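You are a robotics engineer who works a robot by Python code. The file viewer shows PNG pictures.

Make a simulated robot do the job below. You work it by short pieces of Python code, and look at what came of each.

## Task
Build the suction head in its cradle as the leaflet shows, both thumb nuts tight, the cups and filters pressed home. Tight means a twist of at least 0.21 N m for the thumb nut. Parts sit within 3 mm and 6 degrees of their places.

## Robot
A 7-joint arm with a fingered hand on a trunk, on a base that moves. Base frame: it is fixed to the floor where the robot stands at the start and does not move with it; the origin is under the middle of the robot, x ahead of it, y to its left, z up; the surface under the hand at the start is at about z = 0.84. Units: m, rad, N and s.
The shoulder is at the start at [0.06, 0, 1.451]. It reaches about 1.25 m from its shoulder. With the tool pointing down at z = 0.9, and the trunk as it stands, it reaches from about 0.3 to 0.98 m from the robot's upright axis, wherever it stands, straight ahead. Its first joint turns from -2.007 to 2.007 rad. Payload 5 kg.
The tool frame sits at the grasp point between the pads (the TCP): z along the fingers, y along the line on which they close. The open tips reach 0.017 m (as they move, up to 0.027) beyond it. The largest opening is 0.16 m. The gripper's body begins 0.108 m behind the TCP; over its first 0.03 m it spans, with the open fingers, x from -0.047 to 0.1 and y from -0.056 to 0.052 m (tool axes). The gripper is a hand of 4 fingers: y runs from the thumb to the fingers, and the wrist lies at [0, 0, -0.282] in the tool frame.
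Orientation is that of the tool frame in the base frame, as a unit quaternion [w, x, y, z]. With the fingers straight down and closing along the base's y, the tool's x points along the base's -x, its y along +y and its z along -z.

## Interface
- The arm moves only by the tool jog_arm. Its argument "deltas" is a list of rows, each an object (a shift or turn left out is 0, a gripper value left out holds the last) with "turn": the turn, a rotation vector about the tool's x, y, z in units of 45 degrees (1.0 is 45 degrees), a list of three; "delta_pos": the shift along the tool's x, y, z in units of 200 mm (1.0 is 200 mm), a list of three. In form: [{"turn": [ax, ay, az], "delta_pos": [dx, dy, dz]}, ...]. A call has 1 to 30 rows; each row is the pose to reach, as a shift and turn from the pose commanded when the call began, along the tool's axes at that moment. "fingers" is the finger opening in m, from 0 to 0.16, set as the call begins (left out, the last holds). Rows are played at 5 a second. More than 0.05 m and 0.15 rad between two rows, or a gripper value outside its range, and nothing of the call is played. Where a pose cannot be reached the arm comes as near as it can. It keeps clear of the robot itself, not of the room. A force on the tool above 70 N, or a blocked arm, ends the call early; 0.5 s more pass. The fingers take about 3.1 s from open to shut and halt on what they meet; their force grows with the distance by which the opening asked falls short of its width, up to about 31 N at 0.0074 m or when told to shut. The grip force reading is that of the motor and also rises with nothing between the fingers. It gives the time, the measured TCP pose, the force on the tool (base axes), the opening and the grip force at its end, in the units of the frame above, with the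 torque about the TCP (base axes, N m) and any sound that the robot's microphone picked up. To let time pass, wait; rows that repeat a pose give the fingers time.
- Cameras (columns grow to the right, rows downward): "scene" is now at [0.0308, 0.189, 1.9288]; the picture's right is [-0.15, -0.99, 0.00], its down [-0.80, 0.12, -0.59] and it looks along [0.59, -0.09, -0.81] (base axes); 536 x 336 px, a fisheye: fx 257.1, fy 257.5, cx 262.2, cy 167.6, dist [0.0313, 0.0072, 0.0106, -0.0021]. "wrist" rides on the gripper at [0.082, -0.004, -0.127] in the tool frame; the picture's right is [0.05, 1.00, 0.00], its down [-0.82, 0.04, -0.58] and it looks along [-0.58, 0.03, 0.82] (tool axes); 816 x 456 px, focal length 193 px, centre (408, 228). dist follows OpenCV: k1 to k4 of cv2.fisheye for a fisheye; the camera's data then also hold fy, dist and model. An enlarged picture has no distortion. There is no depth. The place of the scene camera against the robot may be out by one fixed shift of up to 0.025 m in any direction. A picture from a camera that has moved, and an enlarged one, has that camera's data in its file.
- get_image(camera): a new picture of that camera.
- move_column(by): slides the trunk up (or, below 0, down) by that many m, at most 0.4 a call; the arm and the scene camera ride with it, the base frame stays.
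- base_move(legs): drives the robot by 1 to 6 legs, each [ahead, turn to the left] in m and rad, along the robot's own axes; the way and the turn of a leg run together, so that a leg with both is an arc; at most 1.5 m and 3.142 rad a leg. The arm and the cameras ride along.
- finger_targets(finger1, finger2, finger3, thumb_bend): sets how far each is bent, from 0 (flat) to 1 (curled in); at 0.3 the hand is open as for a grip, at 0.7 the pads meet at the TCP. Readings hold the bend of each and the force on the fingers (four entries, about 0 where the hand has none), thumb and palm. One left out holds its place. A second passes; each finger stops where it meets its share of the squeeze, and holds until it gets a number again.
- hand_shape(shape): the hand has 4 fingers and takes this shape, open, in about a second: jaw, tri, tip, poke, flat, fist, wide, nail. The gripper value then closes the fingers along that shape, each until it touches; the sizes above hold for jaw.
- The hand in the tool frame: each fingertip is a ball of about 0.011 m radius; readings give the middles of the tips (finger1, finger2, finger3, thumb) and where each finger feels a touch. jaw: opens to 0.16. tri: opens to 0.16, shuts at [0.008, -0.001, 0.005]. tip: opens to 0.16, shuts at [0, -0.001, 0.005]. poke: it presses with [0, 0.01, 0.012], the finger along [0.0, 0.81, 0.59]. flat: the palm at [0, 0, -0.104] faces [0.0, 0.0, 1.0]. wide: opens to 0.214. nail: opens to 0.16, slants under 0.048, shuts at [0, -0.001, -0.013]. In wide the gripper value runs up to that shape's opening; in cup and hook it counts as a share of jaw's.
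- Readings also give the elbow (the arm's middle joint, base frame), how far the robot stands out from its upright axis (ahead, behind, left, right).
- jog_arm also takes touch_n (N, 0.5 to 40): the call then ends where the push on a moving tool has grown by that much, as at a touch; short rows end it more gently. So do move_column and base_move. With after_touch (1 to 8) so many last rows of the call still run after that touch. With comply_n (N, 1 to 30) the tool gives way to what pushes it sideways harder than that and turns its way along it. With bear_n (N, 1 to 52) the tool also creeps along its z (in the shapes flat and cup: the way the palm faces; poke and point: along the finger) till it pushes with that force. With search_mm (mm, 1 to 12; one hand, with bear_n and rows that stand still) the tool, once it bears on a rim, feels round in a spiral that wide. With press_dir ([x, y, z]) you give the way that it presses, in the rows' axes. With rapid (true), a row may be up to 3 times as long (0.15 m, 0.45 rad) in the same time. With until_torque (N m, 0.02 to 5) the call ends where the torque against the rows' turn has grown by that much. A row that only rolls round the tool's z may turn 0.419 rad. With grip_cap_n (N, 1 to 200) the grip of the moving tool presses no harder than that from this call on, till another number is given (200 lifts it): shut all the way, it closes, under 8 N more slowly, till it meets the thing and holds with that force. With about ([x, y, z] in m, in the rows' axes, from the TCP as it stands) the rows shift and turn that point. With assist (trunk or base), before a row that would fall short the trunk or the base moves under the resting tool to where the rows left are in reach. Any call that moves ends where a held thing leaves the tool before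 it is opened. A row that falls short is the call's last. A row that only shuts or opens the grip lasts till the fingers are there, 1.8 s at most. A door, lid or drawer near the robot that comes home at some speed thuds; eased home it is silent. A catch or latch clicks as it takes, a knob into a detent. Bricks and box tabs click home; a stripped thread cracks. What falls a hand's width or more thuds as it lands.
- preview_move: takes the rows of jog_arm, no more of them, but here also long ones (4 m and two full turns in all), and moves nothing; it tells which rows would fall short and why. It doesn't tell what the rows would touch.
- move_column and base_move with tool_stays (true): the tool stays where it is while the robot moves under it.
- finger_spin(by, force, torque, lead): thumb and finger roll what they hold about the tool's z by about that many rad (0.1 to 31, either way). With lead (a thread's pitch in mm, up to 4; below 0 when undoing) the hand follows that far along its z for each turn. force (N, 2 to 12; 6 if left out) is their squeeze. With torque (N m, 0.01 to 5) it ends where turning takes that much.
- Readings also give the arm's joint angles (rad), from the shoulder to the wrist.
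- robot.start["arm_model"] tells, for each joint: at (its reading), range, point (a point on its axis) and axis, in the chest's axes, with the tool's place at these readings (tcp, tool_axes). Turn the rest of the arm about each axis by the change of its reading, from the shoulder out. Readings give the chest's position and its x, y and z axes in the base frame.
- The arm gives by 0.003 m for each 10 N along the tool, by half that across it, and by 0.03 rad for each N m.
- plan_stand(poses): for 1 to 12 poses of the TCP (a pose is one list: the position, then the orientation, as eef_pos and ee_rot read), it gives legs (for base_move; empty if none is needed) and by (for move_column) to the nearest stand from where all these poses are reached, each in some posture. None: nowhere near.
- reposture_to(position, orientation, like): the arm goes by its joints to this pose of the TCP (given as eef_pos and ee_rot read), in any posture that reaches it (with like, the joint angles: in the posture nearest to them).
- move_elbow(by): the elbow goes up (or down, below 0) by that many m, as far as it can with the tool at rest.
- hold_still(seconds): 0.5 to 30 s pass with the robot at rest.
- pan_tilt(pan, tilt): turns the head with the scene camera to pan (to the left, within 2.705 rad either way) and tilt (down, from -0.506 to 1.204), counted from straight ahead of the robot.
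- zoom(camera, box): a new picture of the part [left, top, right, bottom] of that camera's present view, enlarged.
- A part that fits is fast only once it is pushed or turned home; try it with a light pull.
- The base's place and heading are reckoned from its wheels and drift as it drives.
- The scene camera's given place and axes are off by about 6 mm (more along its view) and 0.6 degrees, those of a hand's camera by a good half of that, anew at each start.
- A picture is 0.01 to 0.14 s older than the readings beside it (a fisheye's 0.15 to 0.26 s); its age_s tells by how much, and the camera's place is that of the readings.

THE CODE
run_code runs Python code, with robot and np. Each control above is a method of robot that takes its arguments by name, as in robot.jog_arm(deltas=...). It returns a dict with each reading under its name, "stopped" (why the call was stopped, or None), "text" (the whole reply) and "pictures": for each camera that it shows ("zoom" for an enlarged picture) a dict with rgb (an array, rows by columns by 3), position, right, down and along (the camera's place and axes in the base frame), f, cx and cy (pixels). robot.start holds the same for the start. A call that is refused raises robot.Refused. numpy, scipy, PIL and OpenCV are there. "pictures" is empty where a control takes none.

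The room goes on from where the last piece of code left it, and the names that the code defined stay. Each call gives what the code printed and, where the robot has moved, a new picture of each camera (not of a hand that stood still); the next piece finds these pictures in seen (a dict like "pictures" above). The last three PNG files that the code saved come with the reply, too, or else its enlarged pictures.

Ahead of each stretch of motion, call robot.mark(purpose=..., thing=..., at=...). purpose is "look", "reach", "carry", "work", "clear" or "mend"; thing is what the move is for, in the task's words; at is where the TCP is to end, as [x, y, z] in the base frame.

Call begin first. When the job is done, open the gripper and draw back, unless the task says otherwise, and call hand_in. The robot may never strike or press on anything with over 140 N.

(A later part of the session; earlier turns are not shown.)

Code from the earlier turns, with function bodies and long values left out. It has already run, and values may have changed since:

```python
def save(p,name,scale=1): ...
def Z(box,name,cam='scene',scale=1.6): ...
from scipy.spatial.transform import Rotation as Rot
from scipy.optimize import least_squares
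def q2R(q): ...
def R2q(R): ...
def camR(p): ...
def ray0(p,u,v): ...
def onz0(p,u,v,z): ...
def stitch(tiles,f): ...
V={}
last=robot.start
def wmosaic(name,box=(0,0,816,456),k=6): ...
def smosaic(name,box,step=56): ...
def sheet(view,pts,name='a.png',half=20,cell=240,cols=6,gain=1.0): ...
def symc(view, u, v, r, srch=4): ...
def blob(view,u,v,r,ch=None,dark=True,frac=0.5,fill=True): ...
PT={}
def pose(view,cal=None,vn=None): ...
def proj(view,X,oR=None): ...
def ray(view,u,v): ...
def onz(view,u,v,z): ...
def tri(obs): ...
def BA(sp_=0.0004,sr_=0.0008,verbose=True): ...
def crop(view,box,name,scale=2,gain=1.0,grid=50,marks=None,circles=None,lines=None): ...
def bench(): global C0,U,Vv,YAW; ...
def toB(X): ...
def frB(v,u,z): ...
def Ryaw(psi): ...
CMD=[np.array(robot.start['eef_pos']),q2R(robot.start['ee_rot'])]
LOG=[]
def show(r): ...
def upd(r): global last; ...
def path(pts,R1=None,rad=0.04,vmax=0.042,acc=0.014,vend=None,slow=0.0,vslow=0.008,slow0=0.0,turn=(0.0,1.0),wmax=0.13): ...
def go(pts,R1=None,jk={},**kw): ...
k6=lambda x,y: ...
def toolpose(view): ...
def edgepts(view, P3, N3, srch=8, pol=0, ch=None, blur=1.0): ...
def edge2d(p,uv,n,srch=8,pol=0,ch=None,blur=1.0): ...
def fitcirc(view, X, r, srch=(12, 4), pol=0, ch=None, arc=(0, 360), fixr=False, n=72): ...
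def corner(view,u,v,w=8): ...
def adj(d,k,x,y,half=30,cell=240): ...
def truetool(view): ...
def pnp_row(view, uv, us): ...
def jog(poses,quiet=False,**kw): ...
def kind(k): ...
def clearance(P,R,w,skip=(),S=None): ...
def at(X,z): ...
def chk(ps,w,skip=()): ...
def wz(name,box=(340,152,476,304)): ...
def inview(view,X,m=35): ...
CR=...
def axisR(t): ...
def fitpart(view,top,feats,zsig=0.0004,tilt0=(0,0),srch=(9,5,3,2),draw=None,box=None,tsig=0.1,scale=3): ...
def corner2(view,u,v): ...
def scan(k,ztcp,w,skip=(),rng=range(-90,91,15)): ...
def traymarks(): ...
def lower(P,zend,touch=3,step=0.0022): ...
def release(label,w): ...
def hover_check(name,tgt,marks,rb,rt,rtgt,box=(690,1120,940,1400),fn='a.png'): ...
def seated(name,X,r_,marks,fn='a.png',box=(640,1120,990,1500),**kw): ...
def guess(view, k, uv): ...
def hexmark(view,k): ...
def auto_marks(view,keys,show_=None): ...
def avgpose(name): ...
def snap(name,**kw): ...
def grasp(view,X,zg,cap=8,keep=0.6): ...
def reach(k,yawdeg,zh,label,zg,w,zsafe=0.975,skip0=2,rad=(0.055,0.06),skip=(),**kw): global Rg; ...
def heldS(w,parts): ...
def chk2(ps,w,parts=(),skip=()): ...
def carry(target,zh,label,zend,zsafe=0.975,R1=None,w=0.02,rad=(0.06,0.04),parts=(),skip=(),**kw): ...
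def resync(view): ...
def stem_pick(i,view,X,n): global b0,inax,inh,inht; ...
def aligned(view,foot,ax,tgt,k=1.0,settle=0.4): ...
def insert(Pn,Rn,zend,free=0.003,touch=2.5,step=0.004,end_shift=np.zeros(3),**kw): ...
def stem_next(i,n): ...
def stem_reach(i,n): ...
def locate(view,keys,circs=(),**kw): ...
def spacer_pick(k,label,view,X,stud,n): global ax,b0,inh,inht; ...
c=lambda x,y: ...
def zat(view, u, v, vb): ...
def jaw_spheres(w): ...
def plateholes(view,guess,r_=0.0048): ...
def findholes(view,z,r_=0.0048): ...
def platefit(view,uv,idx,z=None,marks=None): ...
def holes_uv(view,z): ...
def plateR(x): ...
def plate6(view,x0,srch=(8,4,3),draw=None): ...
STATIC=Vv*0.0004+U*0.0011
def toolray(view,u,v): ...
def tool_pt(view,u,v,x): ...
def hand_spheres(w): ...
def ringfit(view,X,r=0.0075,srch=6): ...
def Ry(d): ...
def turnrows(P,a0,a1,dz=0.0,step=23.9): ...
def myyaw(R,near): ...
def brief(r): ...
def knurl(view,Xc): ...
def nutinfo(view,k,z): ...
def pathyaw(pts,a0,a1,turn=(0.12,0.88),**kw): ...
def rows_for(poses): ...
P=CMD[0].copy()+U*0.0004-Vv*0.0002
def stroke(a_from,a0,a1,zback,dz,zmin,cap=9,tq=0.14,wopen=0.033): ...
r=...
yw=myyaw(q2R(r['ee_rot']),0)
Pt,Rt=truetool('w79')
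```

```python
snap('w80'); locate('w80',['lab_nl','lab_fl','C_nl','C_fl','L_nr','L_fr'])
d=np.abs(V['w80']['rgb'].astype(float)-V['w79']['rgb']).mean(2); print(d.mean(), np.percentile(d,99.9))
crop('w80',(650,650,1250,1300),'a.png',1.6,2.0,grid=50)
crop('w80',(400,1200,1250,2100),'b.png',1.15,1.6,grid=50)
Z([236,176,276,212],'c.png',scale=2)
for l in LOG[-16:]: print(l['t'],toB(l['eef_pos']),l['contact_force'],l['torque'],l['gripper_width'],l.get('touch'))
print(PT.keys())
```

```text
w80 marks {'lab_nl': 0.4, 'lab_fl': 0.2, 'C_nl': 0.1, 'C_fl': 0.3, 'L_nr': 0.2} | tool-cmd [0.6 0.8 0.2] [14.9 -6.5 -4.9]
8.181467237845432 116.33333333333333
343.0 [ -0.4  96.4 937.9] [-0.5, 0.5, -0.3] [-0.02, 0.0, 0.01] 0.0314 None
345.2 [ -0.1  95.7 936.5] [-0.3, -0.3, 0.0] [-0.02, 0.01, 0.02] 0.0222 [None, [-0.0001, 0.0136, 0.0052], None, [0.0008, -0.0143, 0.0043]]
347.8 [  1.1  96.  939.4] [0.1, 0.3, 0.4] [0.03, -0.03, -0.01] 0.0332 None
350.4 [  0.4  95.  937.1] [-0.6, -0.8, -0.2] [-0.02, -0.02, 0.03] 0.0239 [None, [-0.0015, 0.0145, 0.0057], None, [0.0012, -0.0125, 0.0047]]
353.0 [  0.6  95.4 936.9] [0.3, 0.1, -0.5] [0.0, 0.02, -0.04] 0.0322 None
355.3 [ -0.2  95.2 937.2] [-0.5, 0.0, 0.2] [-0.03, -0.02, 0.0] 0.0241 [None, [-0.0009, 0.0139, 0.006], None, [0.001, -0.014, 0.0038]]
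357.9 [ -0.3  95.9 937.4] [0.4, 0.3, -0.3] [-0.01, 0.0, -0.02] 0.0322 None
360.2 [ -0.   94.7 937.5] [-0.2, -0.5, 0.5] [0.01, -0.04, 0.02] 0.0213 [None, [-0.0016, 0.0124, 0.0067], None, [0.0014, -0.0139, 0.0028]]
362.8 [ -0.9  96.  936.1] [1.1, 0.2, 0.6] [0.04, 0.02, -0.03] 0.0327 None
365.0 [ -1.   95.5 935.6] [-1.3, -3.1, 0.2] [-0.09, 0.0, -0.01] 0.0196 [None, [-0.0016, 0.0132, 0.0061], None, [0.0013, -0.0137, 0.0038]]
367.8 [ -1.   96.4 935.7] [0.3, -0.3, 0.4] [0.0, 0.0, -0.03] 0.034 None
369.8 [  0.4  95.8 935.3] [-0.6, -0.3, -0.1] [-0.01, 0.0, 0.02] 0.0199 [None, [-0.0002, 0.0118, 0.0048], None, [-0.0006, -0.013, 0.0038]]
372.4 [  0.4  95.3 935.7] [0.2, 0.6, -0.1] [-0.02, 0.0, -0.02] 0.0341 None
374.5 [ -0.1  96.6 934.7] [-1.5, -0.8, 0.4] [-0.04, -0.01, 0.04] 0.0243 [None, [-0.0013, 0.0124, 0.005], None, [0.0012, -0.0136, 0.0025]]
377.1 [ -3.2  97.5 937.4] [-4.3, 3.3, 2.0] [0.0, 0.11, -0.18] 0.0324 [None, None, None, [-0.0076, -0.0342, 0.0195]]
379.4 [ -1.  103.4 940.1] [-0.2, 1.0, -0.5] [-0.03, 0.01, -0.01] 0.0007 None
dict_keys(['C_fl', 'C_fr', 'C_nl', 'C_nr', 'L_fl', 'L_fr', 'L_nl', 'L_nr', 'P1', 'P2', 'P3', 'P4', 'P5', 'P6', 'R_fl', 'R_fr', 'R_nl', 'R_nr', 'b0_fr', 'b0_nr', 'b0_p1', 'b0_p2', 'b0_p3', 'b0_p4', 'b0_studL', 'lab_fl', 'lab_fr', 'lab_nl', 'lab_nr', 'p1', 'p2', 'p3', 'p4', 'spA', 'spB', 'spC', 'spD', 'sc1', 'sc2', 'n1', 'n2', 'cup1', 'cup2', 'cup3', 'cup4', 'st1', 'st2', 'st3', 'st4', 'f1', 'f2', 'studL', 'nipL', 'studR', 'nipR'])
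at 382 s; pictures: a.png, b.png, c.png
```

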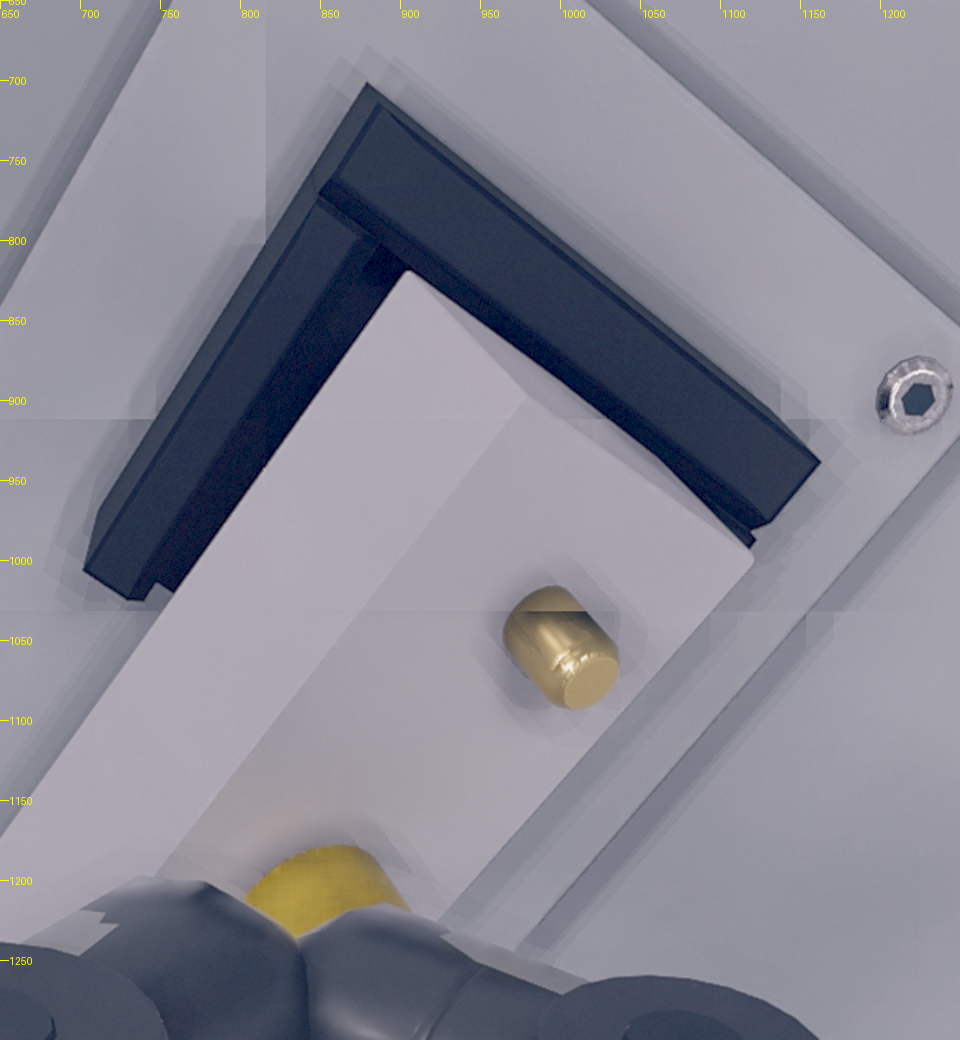

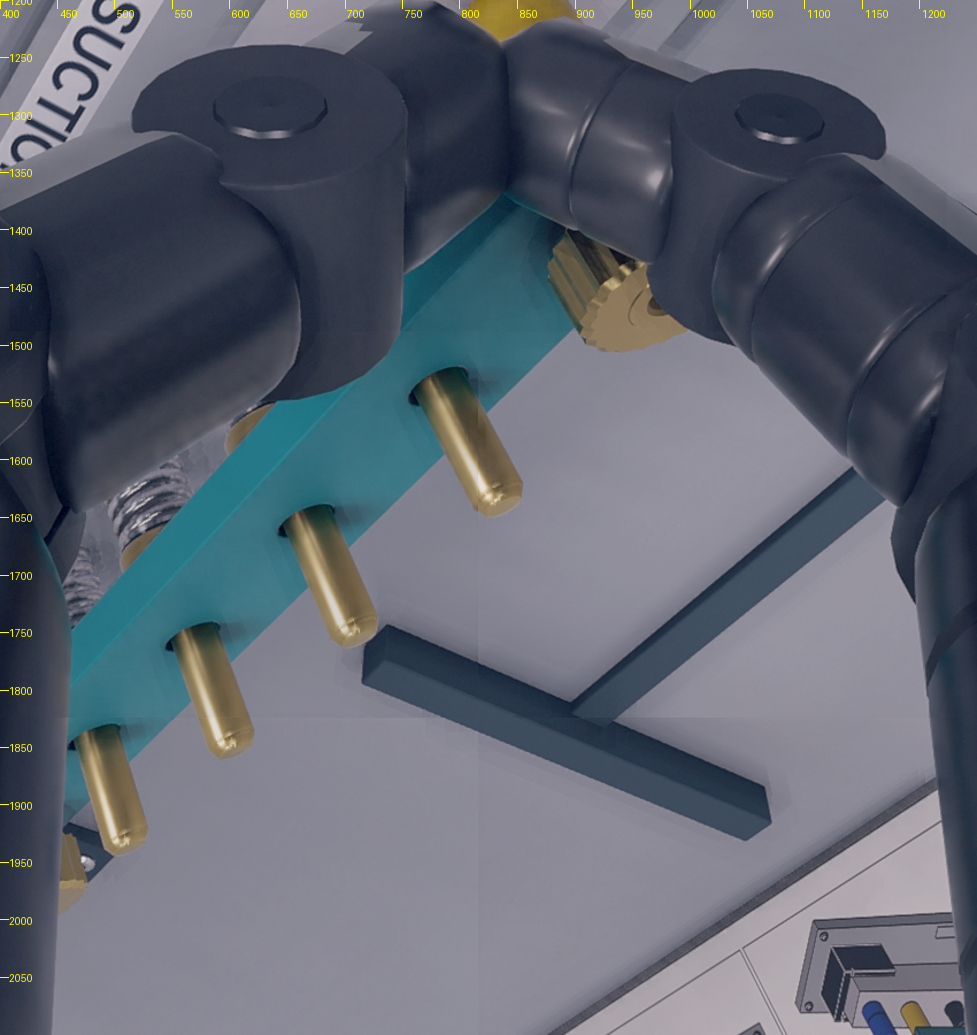

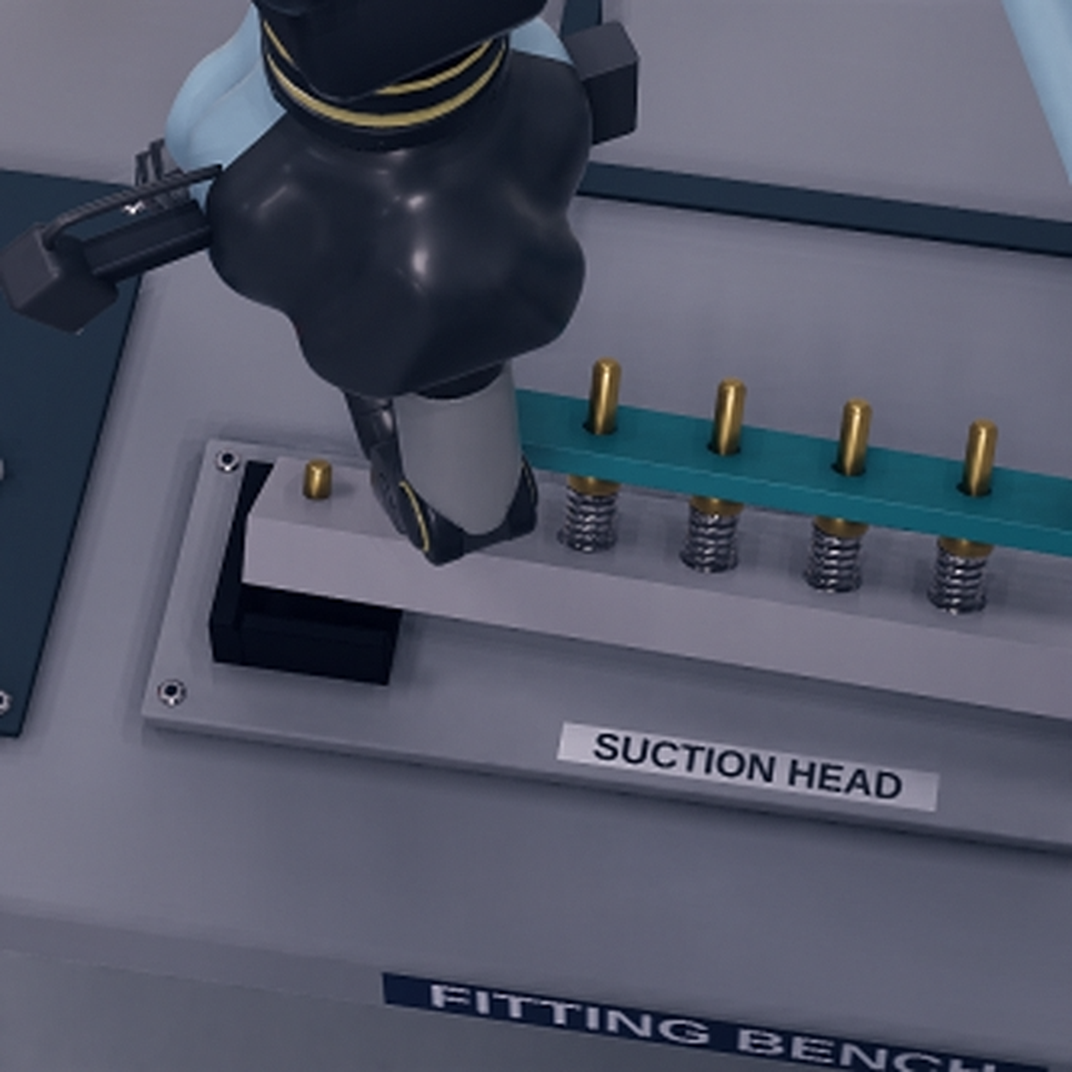

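```python
snap('w81'); locate('w81',['lab_nl','lab_fl','C_nl','C_fl','L_nr','L_fr'])
d=np.abs(V['w81']['rgb'].astype(float)-V['w80']['rgb']).mean(2); print(d.mean(), np.percentile(d,99.9))
BR=np.c_[Vv,U,[0,0,1.]]   # bench axes -> base
def asm(x,Q):  # Q: (v,u,z) mm of the upright assembly; x: shift (mm, bench) and turn (bench axes) about the bar top's middle
    Q=np.atleast_2d(np.array(Q,float)); c=np.array([0.5,0.5,885.2])
    W=(Q-c)@Rot.from_rotvec(x[3:6]).as_matrix().T+c+x[:3]
    return C0+W@BR.T/1000
feat=lambda x:[((-19.5,150.5,885.2-x[6]),(905,819)),((-19.5,150.5,885.2),(980,899)),((20.5,150.5,885.2),(1121,1000)),((0.5,134.5,895.2),(1019,1075)),
   ((0.5,54.5,941),(835,1634)),((0.5,18.5,941),(708,1748)),((0.5,-17.5,941),(603,1846)),((0.5,-53.5,941),(510,1929))]
f=lambda x:np.concatenate([proj('w81',asm(x,q))[0]-uv for q,uv in feat(x)])
s=least_squares(f,[10,0,5,0,0.4,0,20],x_scale=[1,1,1,.01,.01,.01,1]); xa=s.x; print(np.round(xa[:3],1),np.round(np.degrees(xa[3:6]),1),xa[6],np.round(s.fun,1))
for n,q in dict(near_bot=(-19.5,96,885.2-xa[6]),far_bot=(20.5,96,885.2-xa[6]),far_bot_R=(20.5,-150,885.2-xa[6]),far_bot_L=(20.5,150,885.2-xa[6]),near_top=(-19.5,96,885.2),far_top=(20.5,96,885.2),plate_near=(-16.5,112,920.5),plate_far=(17.5,112,920.5),nutL=(0.5,96.5,937),nutR=(0.5,-95.5,936.4),mid=(0.5,0.5,875)).items(): print(n,toB(asm(xa,q)[0]))
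Pt,Rt=truetool('w81'); print('tool',toB(Pt))
for t in last['fingertips']: print(toB(Pt+Rt@np.array(t)))
def boxl(x,v0,v1,u0,u1,z0,z1):
    L=[]
    for z in(z0,z1): L.append(asm(x,[(v0,u0,z),(v0,u1,z),(v1,u1,z),(v1,u0,z),(v0,u0,z)]))
    return L
def circ(x,v,u,z,r): a=np.linspace(0,2*np.pi,25); return asm(x,np.c_[v+r*np.cos(a),u+r*np.sin(a),z+0*a])
crop('w81',(400,700,1250,2100),'b.png',0.85,1.6,grid=100,lines=boxl(xa,-19.5,20.5,-100,150.5,885.2-xa[6],885.2)+boxl(xa,-16.5,17.5,-100,112.5,912.5,920.5)+[circ(xa,0.5,96.5,937,13),circ(xa,0.5,96.5,937,7.5),circ(xa,0.5,96.5,885.2,9)])
```

```text
w81 marks {'lab_nl': 0.4, 'lab_fl': 0.2, 'C_nl': 0.1, 'C_fl': 0.3, 'L_nr': 0.2} | tool-cmd [0.6 0.8 0.2] [14.9 -6.6 -4.8]
6.6323191685299845 18.0
[ 3.5 -0.4  5.8] [ 0.6 32.8 -2.2] 21.74901215178316 [ 0.1 -0.1  1.  -0.6 -0.6 -1.   0.2  2.  -2.2 -0.7  0.6 -0.1 -0.4 -0.4  1.2  1. ]
near_bot [-20.8  96.6 883.5]
far_bot [ 12.8  95.3 861.8]
far_bot_R [   3.  -150.5  861.9]
far_bot_L [ 14.9 149.2 861.8]
near_top [ -9.1  96.2 901.8]
far_top [ 24.5  94.8 880.1]
plate_near [ 13.2 111.3 929.8]
plate_far [ 41.8 110.2 911.4]
nutL [ 35.8  94.9 934.5]
nutR [ 27.9 -96.9 934. ]
mid [ -1.6   0.3 882.4]
tool [ -0.5 104.2 940.3]
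[ 76.6 187.  943.8]
[  5.3 108.1 936. ]
[109.8 137.6 945.7]
[ -7.7  99.4 938.1]
at 382 s; pictures: b.png
```

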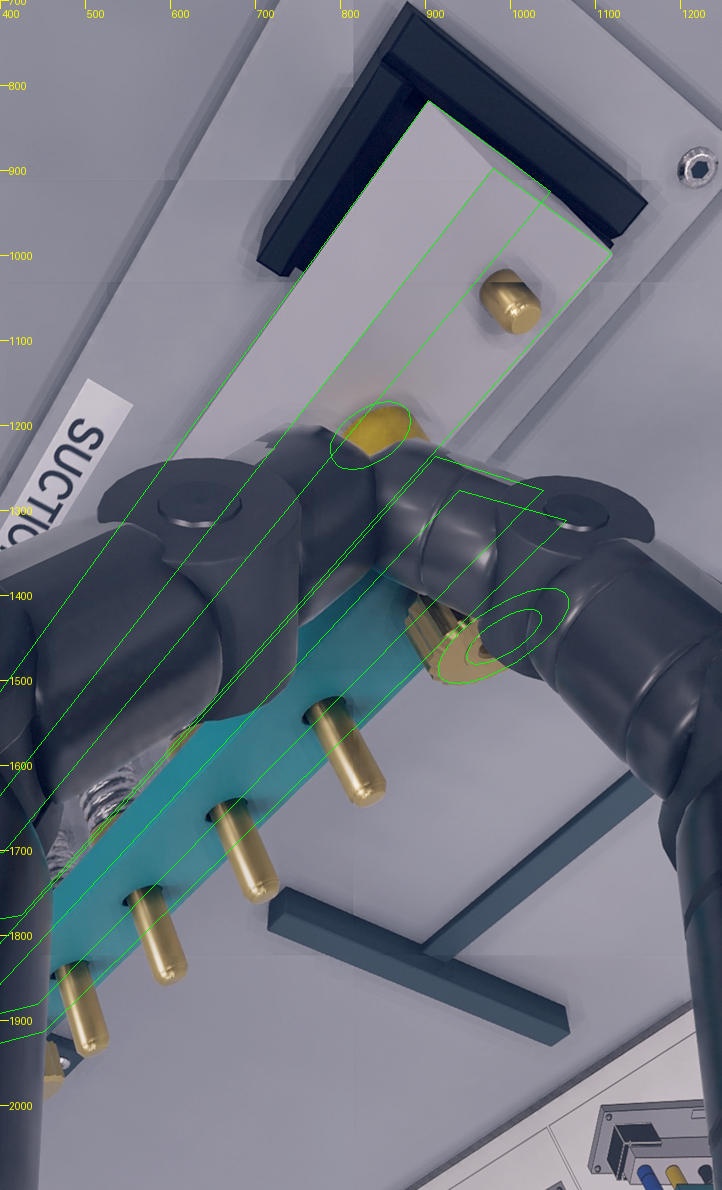

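```python
Pt,Rt=truetool('w81')
CMD[0]=Pt-Vv*0.0002-U*0.0014; CMD[1]=Rot.from_rotvec([-0.002,0.002,0.001]).as_matrix()@Rt
h=frB(40,0,1040)
ps=path([at(CMD[0]-Vv*0.004,1.02),h],Ry(0),rad=0.04,vmax=0.025,acc=0.008,slow0=0.010,vslow=0.0025,turn=(0.3,1.0))
print(len(ps))
robot.mark(purpose='mend',thing='suction head in its cradle',at=h.tolist())
r=jog(ps)
for l in LOG[:14]: print(l['t'],toB(l['eef_pos']),l['shape'],l['contact_force'],l.get('mean force'),l['gripper_width'],l['finger forces'],l['fingertips'])
```

```text
14
t 385.8 stop None | B [  40.4   -0.3 1038.7] cmd [  40.    0. 1040.] rot err [ 8.4 -1.3 -2.2] | F [0.1, -0.1, 0.8] T [0.02, -0.01, -0.03] w 0.0 gf 8.8 [0.1, 0.1, 0.1, 0.1, 0.1, 0.0]
    joints allow a turn about the tool's z of: [3.665, -4.363]
    stops so far: 1, the hardest at 85 N
4.2 [200.4   0.5 954.3] jaw [0.1, -0.1, 0.2] None 0.0695 [0.0, 0.0, 0.0, 0.0, 0.1, 0.1] [[0.03, 0.0446, 0.0059], [0.0003, 0.0452, 0.0058], [-0.0304, 0.0444, 0.0052], [0.0006, -0.0463, 0.0039]]
5.5 [201.6  -0.7 874.2] jaw [0.8, -0.1, 0.1] None 0.0695 [0.1, 0.0, 0.1, 0.0, 0.0, 0.0] [[0.03, 0.0446, 0.0059], [0.0003, 0.0452, 0.0058], [-0.0304, 0.0444, 0.0052], [0.0006, -0.0463, 0.0039]]
7.9 [200.1  -0.4 873.6] jaw [-0.4, 0.3, 0.3] [-0.02, 0.08, 0.05] 0.0375 [8.8, 8.9, 9.1, 0.0, 27.2, 0.0] [[0.0298, 0.0276, 0.0067], [0.0002, 0.0279, 0.0065], [-0.0297, 0.0279, 0.0057], [0.0001, -0.0284, 0.0034]]
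11.3 [ -0.3  -0.6 901.5] jaw [0.2, 0.8, -6.7] None 0.0373 [8.9, 8.8, 8.9, 0.1, 26.6, 0.1] [[0.0298, 0.0276, 0.0067], [0.0002, 0.0279, 0.0065], [-0.0297, 0.0279, 0.0057], [0.0001, -0.0284, 0.0034]]
13.7 [  0.6  -0.8 881.3] jaw [-0.6, 0.5, -3.9] None 0.0373 [9.4, 9.1, 9.2, 0.0, 28.8, 0.0] [[0.0298, 0.0276, 0.0067], [0.0002, 0.0279, 0.0065], [-0.0297, 0.0279, 0.0057], [0.0001, -0.0284, 0.0034]]
14.6 [  0.8  -0.6 881.3] tip [0.3, -0.4, 0.1] None 0.16 [0.0, 0.1, 0.0, 0.1, 0.1, 0.0] [[0.0303, 0.1206, -0.0112], [-0.0005, 0.0882, 0.0082], [-0.0302, 0.1132, -0.0069], [0.0002, -0.0878, 0.0058]]
17.5 [ -7.7 259.  902. ] tip [-0.4, -0.3, -0.7] None 0.0352 [0.0, 0.0, 0.0, 0.0, 0.1, 0.0] [[0.0294, 0.124, -0.0139], [0.0, 0.0249, 0.0061], [-0.0298, 0.125, -0.0146], [0.0002, -0.0309, 0.0038]]
19.0 [ 21.3 270.7 871.4] tip [0.8, 0.3, 0.1] None 0.034 [0.1, 0.0, 0.0, 0.0, 0.0, 0.1] [[0.0302, 0.1253, -0.0149], [-0.0007, 0.027, 0.0061], [-0.0298, 0.125, -0.0146], [0.0, -0.0291, 0.0042]]
21.0 [ 21.4 270.6 871.4] tip [-0.5, 0.9, 0.1] [0.11, -0.01, 0.12] 0.014 [0.0, 5.9, 0.0, 0.0, 5.9, 0.0] [[0.0298, 0.1141, -0.006], [-0.0001, 0.0143, 0.0051], [-0.0301, 0.1143, -0.0057], [0.0001, -0.019, 0.0033]]
24.7 [  1.9 -53.9 912.8] tip [-0.6, 0.8, 0.0] None 0.0142 [0.0, 5.6, 0.0, 0.0, 5.6, 0.0] [[0.0297, 0.0948, 0.0038], [-0.0001, 0.0143, 0.0051], [-0.0302, 0.0943, 0.0044], [0.0001, -0.019, 0.0033]]
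25.6 [  2.6 -52.  909.5] tip [0.2, -0.2, -0.5] None 0.0142 [0.1, 5.6, 0.0, 0.1, 5.5, 0.0] [[0.0297, 0.0948, 0.0038], [-0.0001, 0.0143, 0.0051], [-0.0302, 0.0943, 0.0044], [0.0001, -0.019, 0.0033]]
27.0 [  2.2 -51.7 902.3] tip [0.0, 0.0, -0.4] None 0.0142 [0.0, 5.6, 0.0, 0.0, 5.6, 0.0] [[0.0297, 0.0948, 0.0038], [-0.0001, 0.0143, 0.0051], [-0.0302, 0.0943, 0.0044], [0.0001, -0.019, 0.0033]]
28.7 [  2.2 -51.8 902.4] tip [0.3, -0.3, 0.2] [0.08, 0.09, 0.16] 0.0315 [0.0, 0.0, 0.0, 0.0, 0.1, 0.0] [[0.0302, 0.1243, -0.0148], [0.0004, 0.0257, 0.0061], [-0.0296, 0.1241, -0.0137], [0.0007, -0.0288, 0.0042]]
32.3 [107.8 260.9 895.9] tip [1.3, -0.5, 1.5] None 0.0315 [0.0, 0.0, 0.0, 0.1, 0.0, 0.0] [[0.0302, 0.1243, -0.0148], [0.0004, 0.0257, 0.0061], [-0.03, 0.1243, -0.0152], [0.0007, -0.0288, 0.0042]]
at 386 s; pictures: scene, wrist
```

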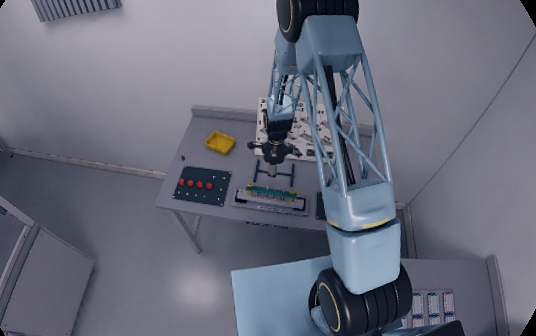

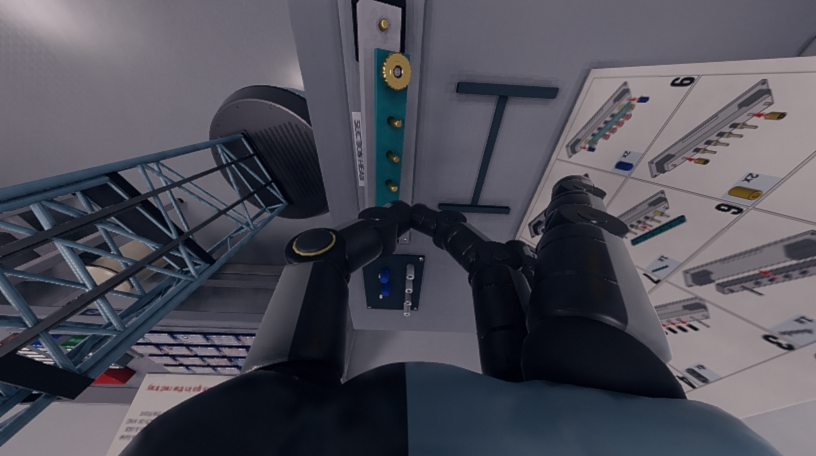

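```python
r=robot.hand_shape(shape='jaw'); upd(r); show(r)
snap('w82'); locate('w82',CR)
crop('w82',(400,0,1100,1600),'b.png',0.8,1.6,grid=100)
Z([232,172,312,222],'c.png',scale=2)
```

```text
t 386.7 stop None | B [  40.4   -0.3 1038.7] cmd [  40.    0. 1040.] rot err [ 6.8 -2.4 -2.2] | F [0.0, 0.9, -0.1] T [0.01, -0.04, 0.02] w 0.1601 gf 0.0 [0.1, 0.1, 0.1, 0.0, 0.0, 0.1]
    stops so far: 1, the hardest at 85 N
w82 marks {'lab_nl': 0.2, 'lab_fl': 1.9, 'lab_nr': 0.3, 'lab_fr': 11.0, 'C_nr': 0.8, 'C_fr': 0.1, 'R_nl': 0.2, 'R_fl': 0.1, 'R_nr': 0.1, 'R_fr': 0.3} | tool-cmd [ 0.3  0.4 -0.7] [ 6.3 -2.1 -1.9]
at 387 s; pictures: scene, wrist, b.png, c.png
```

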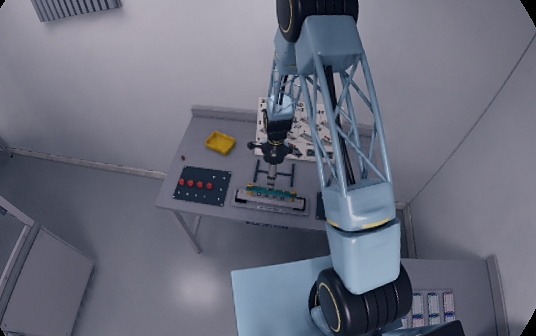

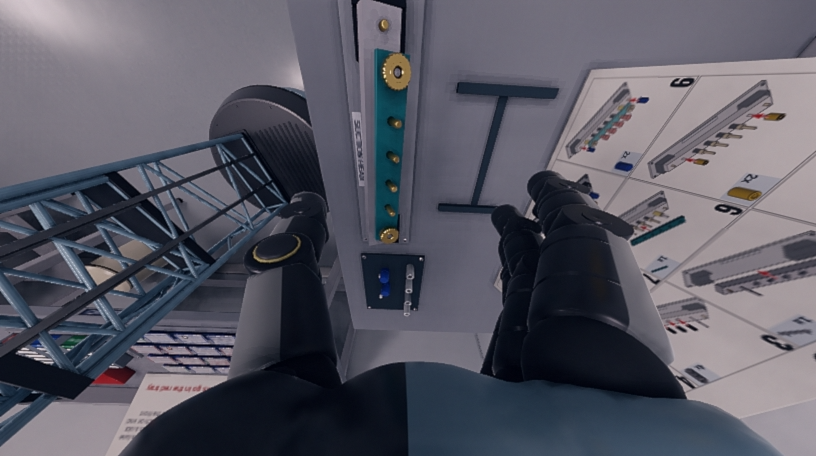

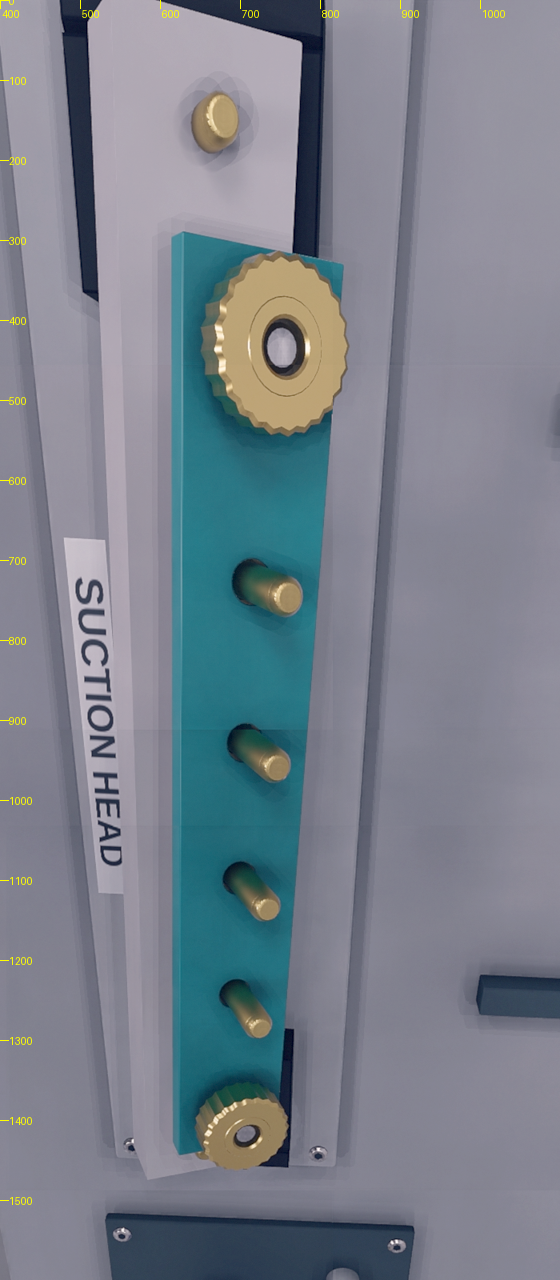

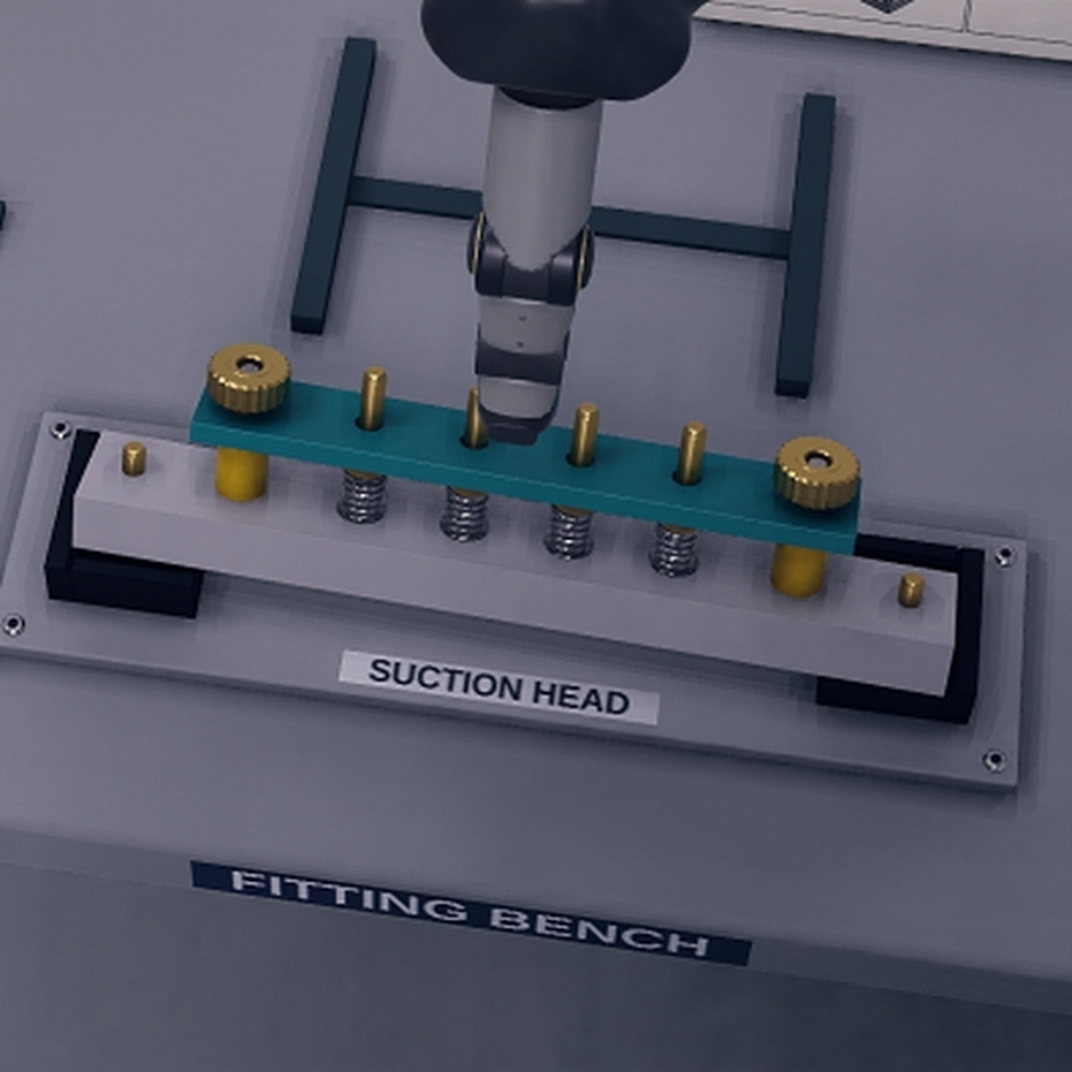

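```python
FE=[((0.5,134.5,895.2),(677.5,143.8)),((20.5,150.5,885.2),(777.5,52.5)),((-16.5,112.5,920.5),(630,290)),((17.5,112.5,920.5),(829,331)),((0.5,96.5,935.2),(752.5,434)),
 ((0.5,54.5,941),(759,746)),((0.5,18.5,941),(746,957.5)),((0.5,-17.5,941),(734,1135)),((0.5,-53.5,941),(724,1284)),((0.5,-95.5,935.2),(707.5,1416)),((-16.5,-111.5,920.5),(626,1442.5)),((-19.5,-149.5,885.2),(585,1472.5))]
def asmfit(view,FE,x0):
    f=lambda x:np.concatenate([proj(view,asm(x,q))[0]-uv for q,uv in FE])
    s=least_squares(f,x0[:6],x_scale=[1,1,1,.01,.01,.01],loss='soft_l1'); print(np.round(s.x[:3],1),np.round(np.degrees(s.x[3:6]),1),np.round(s.fun,1)); return s.x
xa=asmfit('w82',FE,xa)
def asmrep(xa):
  for n,q in dict(near_bot_L=(-19.5,150,863.2),near_bot_R=(-19.5,-149,863.2),far_bot_L=(20.5,150,863.2),far_bot_R=(20.5,-149,863.2),near_top=(-19.5,0,885.2),far_top=(20.5,0,885.2),near_bot=(-19.5,0,863.2),far_bot=(20.5,0,863.2),plate_near=(-16.5,0,920.5),plate_far=(17.5,0,920.5),mid=(0.5,0.5,874.2)).items(): print(n,toB(asm(xa,q)[0]))
asmrep(xa)
crop('w82',(400,0,1100,1600),'b.png',0.8,1.6,grid=100,lines=boxl(xa,-19.5,20.5,-149.5,150.5,863.2,885.2)+boxl(xa,-16.5,17.5,-111.5,112.5,912.5,920.5)+[circ(xa,0.5,96.5,937,7.5),circ(xa,0.5,-95.5,936.4,7.5)])
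print({k:toB(PT[k]) for k in CR})
crop('w82',(690,370,820,500),'a.png',6,1.3,grid=20)
```

```text
[-1.2 -0.   5.5] [ 0.8 25.  -2.4] [ 3.8  2.   0.3 -0.6 -3.9 -0.8 -0.6 -1.   7.3  3.4 -2.4  0.2 -1.6  0.8  0.3 -0.7  1.8 -1.3  1.7 -0.8 -0.   0.6 -3.5  0.7]
near_bot_L [-21.6 151.1 879.9]
near_bot_R [ -34.6 -147.6  878.6]
far_bot_L [ 14.6 149.6 863. ]
far_bot_R [   1.6 -149.1  861.7]
near_top [-18.8   0.7 899.2]
far_top [ 17.4  -0.7 882.3]
near_bot [-28.1   1.2 879.3]
far_bot [  8.1  -0.3 862.4]
plate_near [ -1.2  -0.1 929.9]
plate_far [ 29.6  -1.4 915.5]
mid [ -5.4   0.7 880.8]
{'lab_nl': array([-44. ,  55.1, 851.8]), 'lab_fl': array([-32. ,  55.1, 851.8]), 'lab_nr': array([-44. , -55. , 851.8]), 'lab_fr': array([-32. , -55. , 851.8]), 'C_nr': array([ -40. , -170. ,  853.6]), 'C_fr': array([  40. , -170. ,  853.6]), 'C_nl': array([-40. , 170. , 853.6]), 'C_fl': array([ 40. , 170. , 853.6]), 'R_nl': array([ -49. , -224. ,  851.6]), 'R_fl': array([  79. , -224. ,  851.6]), 'R_nr': array([ -49.1, -416.1,  851.6]), 'R_fr': array([  78.9, -416. ,  851.6]), 'L_nr': array([-50. , 220.1, 851.6]), 'L_fr': array([130.1, 220. , 851.6]), 'L_nl': array([-50. , 460. , 851.6]), 'L_fl': array([130. , 460.2, 851.6])}
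at 387 s; pictures: b.png, a.png
```

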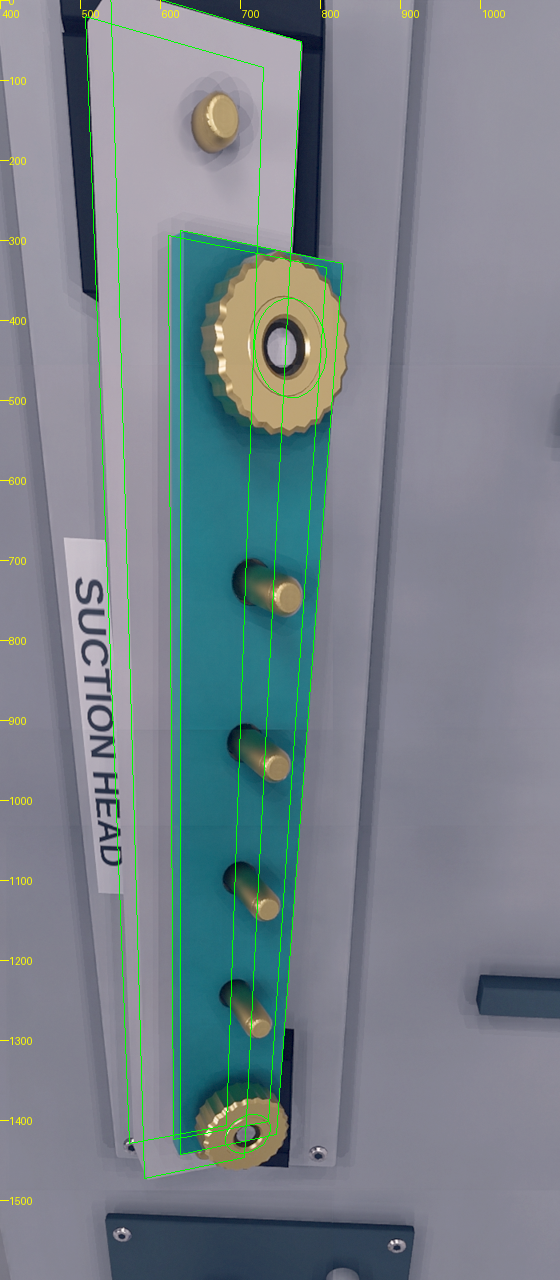

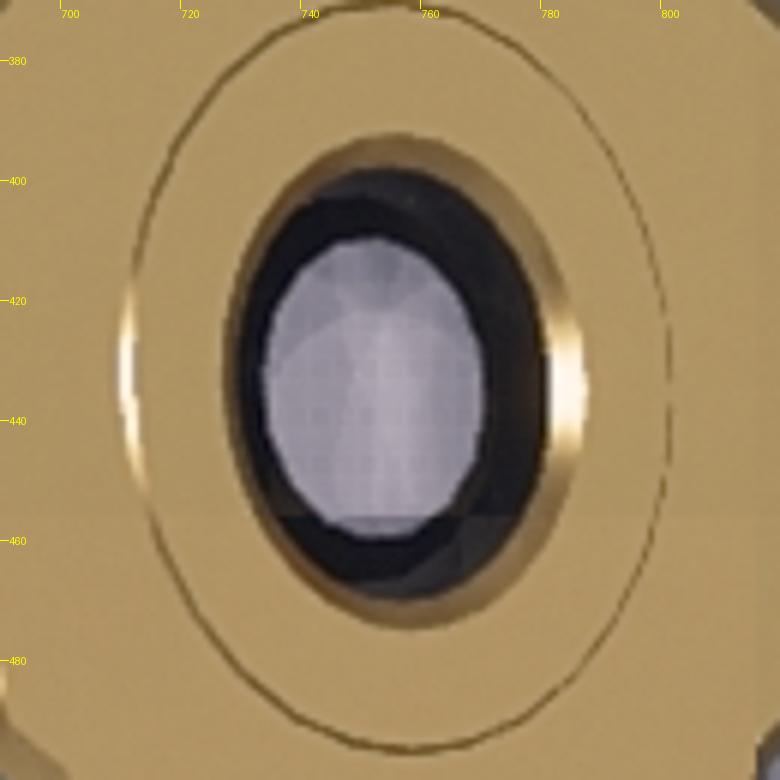

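```python
CMD[0]=CMD[0]+[0,0,-0.0007]-U*0.0005; CMD[1]=Rot.from_rotvec([0.005,-0.001,-0.001]).as_matrix()@CMD[1]
def toolof(x,dz=0.0): return asm(x,(0.5,0.5,881.3+dz))[0]-STATIC, BR@Rot.from_rotvec(x[3:6]).as_matrix()@BR.T@Ry(0)
Pg,Rgt=toolof(xa); Pp,_=toolof(xa,85); print(toB(Pg),toB(Pp))
ps=path([Pp,Pg],Rgt,rad=0.02,vmax=0.012,acc=0.006,turn=(0.0,0.42),slow=0.02,vslow=0.006,wmax=0.1)
print(len(ps),[toB(p).tolist() for p,_ in ps[::2]])
print(robot.preview_move(deltas=rows_for(ps))['text'])
robot.mark(purpose='mend',thing='suction head in its cradle',at=Pg.tolist())
r=jog(ps[:9],fingers=0.058)
snap('w83'); locate('w83',CR)
crop('w83',(300,0,1300,2000),'b.png',0.6,1.6,grid=100,lines=boxl(xa,-19.5,20.5,-149.5,110.5,863.2,885.2)+boxl(xa,-16.5,17.5,-111.5,70,912.5,920.5)+[circ(xa,0.5,-95.5,936.4,7.5)])
```

```text
[ -2.8  -0.5 887.2] [ 33.1  -2.4 964.2]
17 [[39.6, -0.6, 1034.7], [37.6, -1.2, 1013.5], [35.6, -1.7, 990.8], [32.4, -2.2, 968.3], [25.0, -2.0, 946.8], [15.4, -1.5, 926.1], [6.4, -1.0, 906.9], [1.5, -0.7, 896.3], [-2.8, -0.5, 887.2]]
every row is in reach
fingertips at the last pose, as now bent (base frame): [[0.673, 0.062, 0.842], [0.656, 0.036, 0.843], [0.652, 0.006, 0.843], [0.512, 0.087, 0.915]]
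t 389.1 stop None | B [ 23.8  -2.1 946.5] cmd [ 25.   -2.  946.8] rot err [-3.1  0.1 -3. ] | F [-1.0, -0.6, -0.1] T [0.01, 0.02, -0.01] w 0.0626 gf 0.0 [0.0, 0.1, 0.1, 0.0, 0.0, 0.0]
    joints allow a turn about the tool's z of: [3.491, -4.189]
    stops so far: 1, the hardest at 85 N
w83 marks {'lab_nl': 12.9, 'lab_fl': 0.1, 'lab_nr': 7.0, 'lab_fr': 14.8, 'C_nr': 19.8, 'C_fr': 1.5, 'R_nl': 9.2, 'R_fl': 0.1, 'R_nr': 0.3} | tool-cmd [-1.2  0.4 -1.6] [-5.   1.  -4.7]
at 389 s; pictures: scene, wrist, b.png
```

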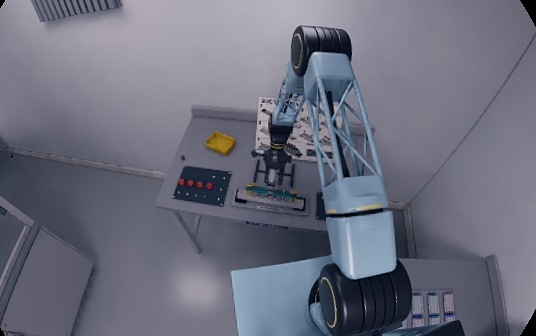

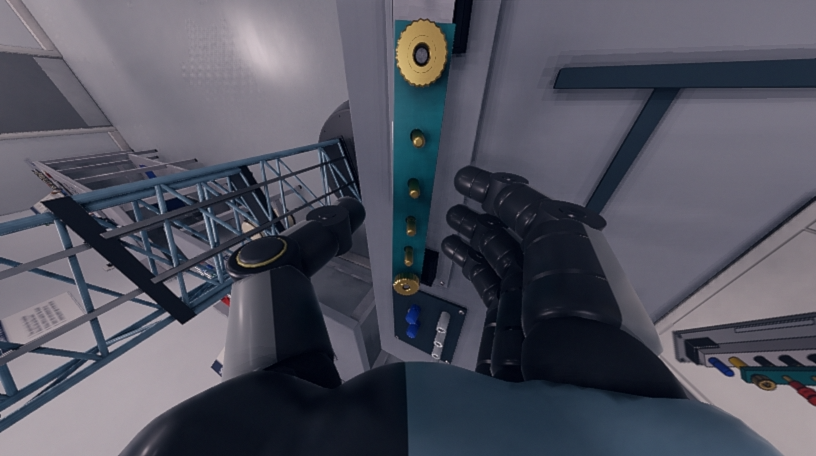

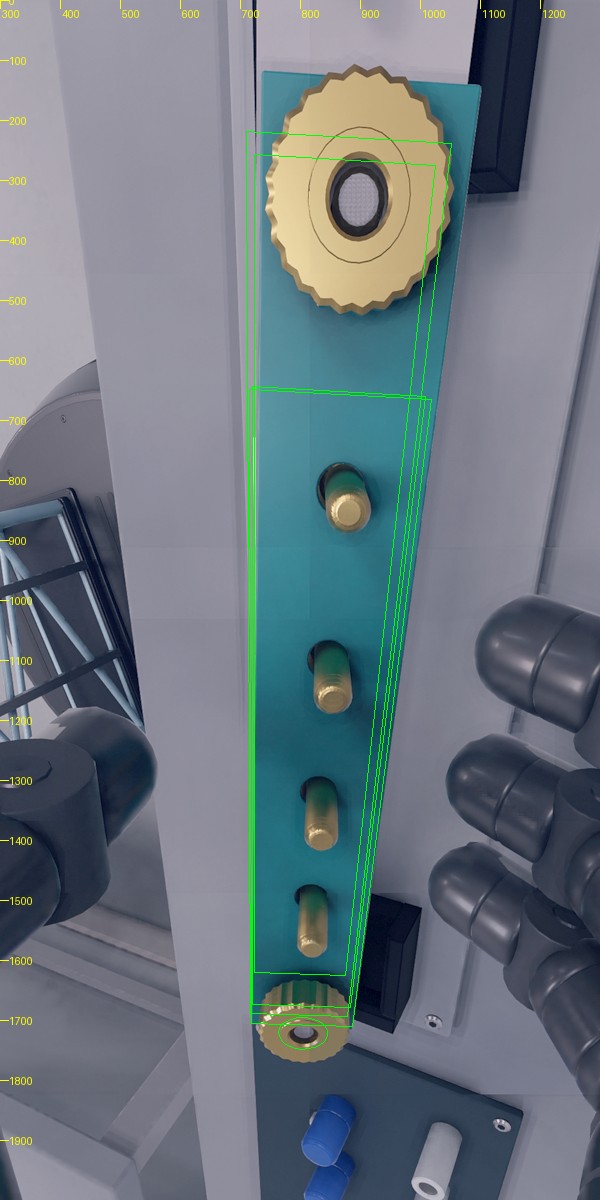

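```python
Pg2=Pg+Vv*0.001+np.array([0,0,0.0005])
ps=path([Pg2],Rgt,vmax=0.012,acc=0.006,slow=0.015,vslow=0.005)
r=jog(ps,touch_n=4)
if not r['stopped']: r=jog([(Pg2,Rgt)],fingers=0.0,grip_cap_n=200)
print(r['fingertips'])
```

```text
t 392.2 stop None | B [ -1.1   0.4 886.5] cmd [ -1.8  -0.5 887.7] rot err [-3.1  0.1 -3. ] | F [0.2, -0.1, 0.3] T [0.0, 0.01, -0.01] w 0.059 gf 0.1 [0.1, 0.0, 0.0, 0.1, 0.0, 0.1]
    joints allow a turn about the tool's z of: [3.491, -4.189]
    stops so far: 1, the hardest at 85 N
t 394.0 stop None | B [ -1.    0.4 886.1] cmd [ -1.8  -0.5 887.7] rot err [-1.1  1.5 -2.1] | F [0.1, -0.4, 0.5] T [-0.03, -0.07, 0.02] w 0.0361 gf 31.3 [9.5, 9.6, 10.1, 0.1, 29.4, 0.0]
    mean force: [0.38, -0.14, 0.16]
    touch: [[0.0304, 0.0214, 0.006], [0.0002, 0.0213, 0.0059], [-0.0303, 0.0218, 0.0054], [0.0002, -0.0189, 0.0027]]
    joints allow a turn about the tool's z of: [3.491, -4.189]
    stops so far: 1, the hardest at 85 N
[[0.0301, 0.0291, 0.0058], [-0.0002, 0.0288, 0.0059], [-0.0305, 0.0284, 0.0055], [-0.0005, -0.0281, 0.0038]]
at 394 s; pictures: scene, wrist
```

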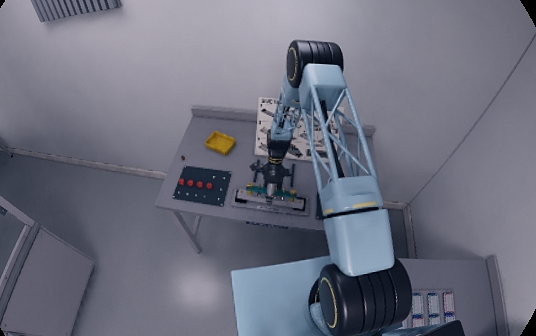

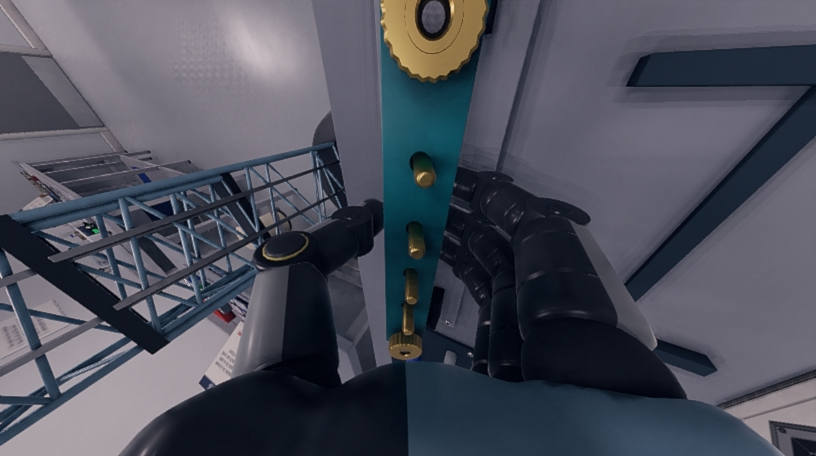

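```python
x1=np.array([0,0,21.5,0,0,0.]); ps=[]; n=11
corr=Pg2-Pg
for i in range(1,n+1):
    t=i/n; fz=min(1,t/0.55); fz=fz*fz*(3-2*fz)*0.5+0.5*fz; fr=np.clip((t-0.2)/0.8,0,1); fr=fr*fr*(3-2*fr)
    x=xa*(1-fr); x[2]=xa[2]+(x1[2]-xa[2])*fz
    p,R_=toolof(x); ps.append((p+corr*(1-fr),R_))
    xs=x.copy(); xs[2]-=2.5
    print(i,[toB(asm(xs,q)[0])[[0,2]].tolist() for q in((-19.5,150,863.2),(-19.5,-149,863.2),(20.5,150,863.2),(20.5,-149,863.2))])
r=jog(ps)
snap('w84'); locate('w84',CR)
crop('w84',(300,0,1400,2200),'b.png',0.55,1.6,grid=100)
Z([232,172,312,222],'c.png',scale=2)
```

```text
1 [[-21.6, 879.3], [-34.6, 878.0], [14.6, 862.4], [1.6, 861.1]]
2 [[-21.6, 882.1], [-34.6, 880.8], [14.6, 865.2], [1.6, 863.9]]
3 [[-21.6, 885.0], [-34.3, 883.7], [14.7, 868.5], [2.1, 867.2]]
4 [[-21.6, 887.3], [-33.2, 885.9], [15.3, 872.1], [3.8, 870.7]]
5 [[-21.6, 888.7], [-31.4, 887.1], [16.2, 875.6], [6.4, 874.1]]
6 [[-21.4, 888.8], [-29.1, 887.3], [17.2, 878.4], [9.5, 877.0]]
7 [[-21.0, 887.0], [-26.5, 885.7], [18.3, 879.5], [12.7, 878.2]]
8 [[-20.6, 885.2], [-24.0, 884.2], [19.2, 880.5], [15.7, 879.6]]
9 [[-20.1, 883.6], [-21.7, 883.1], [19.9, 881.3], [18.2, 880.8]]
10 [[-19.7, 882.6], [-20.1, 882.4], [20.3, 882.0], [19.9, 881.8]]
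11 [[-19.5, 882.2], [-19.5, 882.2], [20.5, 882.2], [20.5, 882.2]]
t 396.6 stop None | B [  1.5  -0.3 901.5] cmd [  0.1  -0.6 902.8] rot err [-1.2  1.6 -0.6] | F [0.4, 0.6, -10.7] T [0.01, 0.04, -0.02] w 0.0359 gf 31.5 [9.6, 9.4, 9.3, 0.0, 28.3, 0.0]
    touch: [[0.0295, 0.0209, 0.0057], [0.0008, 0.0218, 0.006], [-0.0305, 0.0221, 0.0061], [-0.0001, -0.0173, 0.0026]]
    joints allow a turn about the tool's z of: [3.84, -4.712]
    stops so far: 1, the hardest at 85 N
w84 marks {'lab_nl': 0.0, 'lab_fl': 0.1, 'lab_nr': 39.8, 'lab_fr': 4.7, 'C_nr': 0.0, 'C_fr': 4.2, 'R_nl': 0.1, 'R_fl': 0.1} | tool-cmd [ 0.3  1.1 -0.6] [-0.6  1.3 -1.1]
at 397 s; pictures: scene, wrist, b.png, c.png
```

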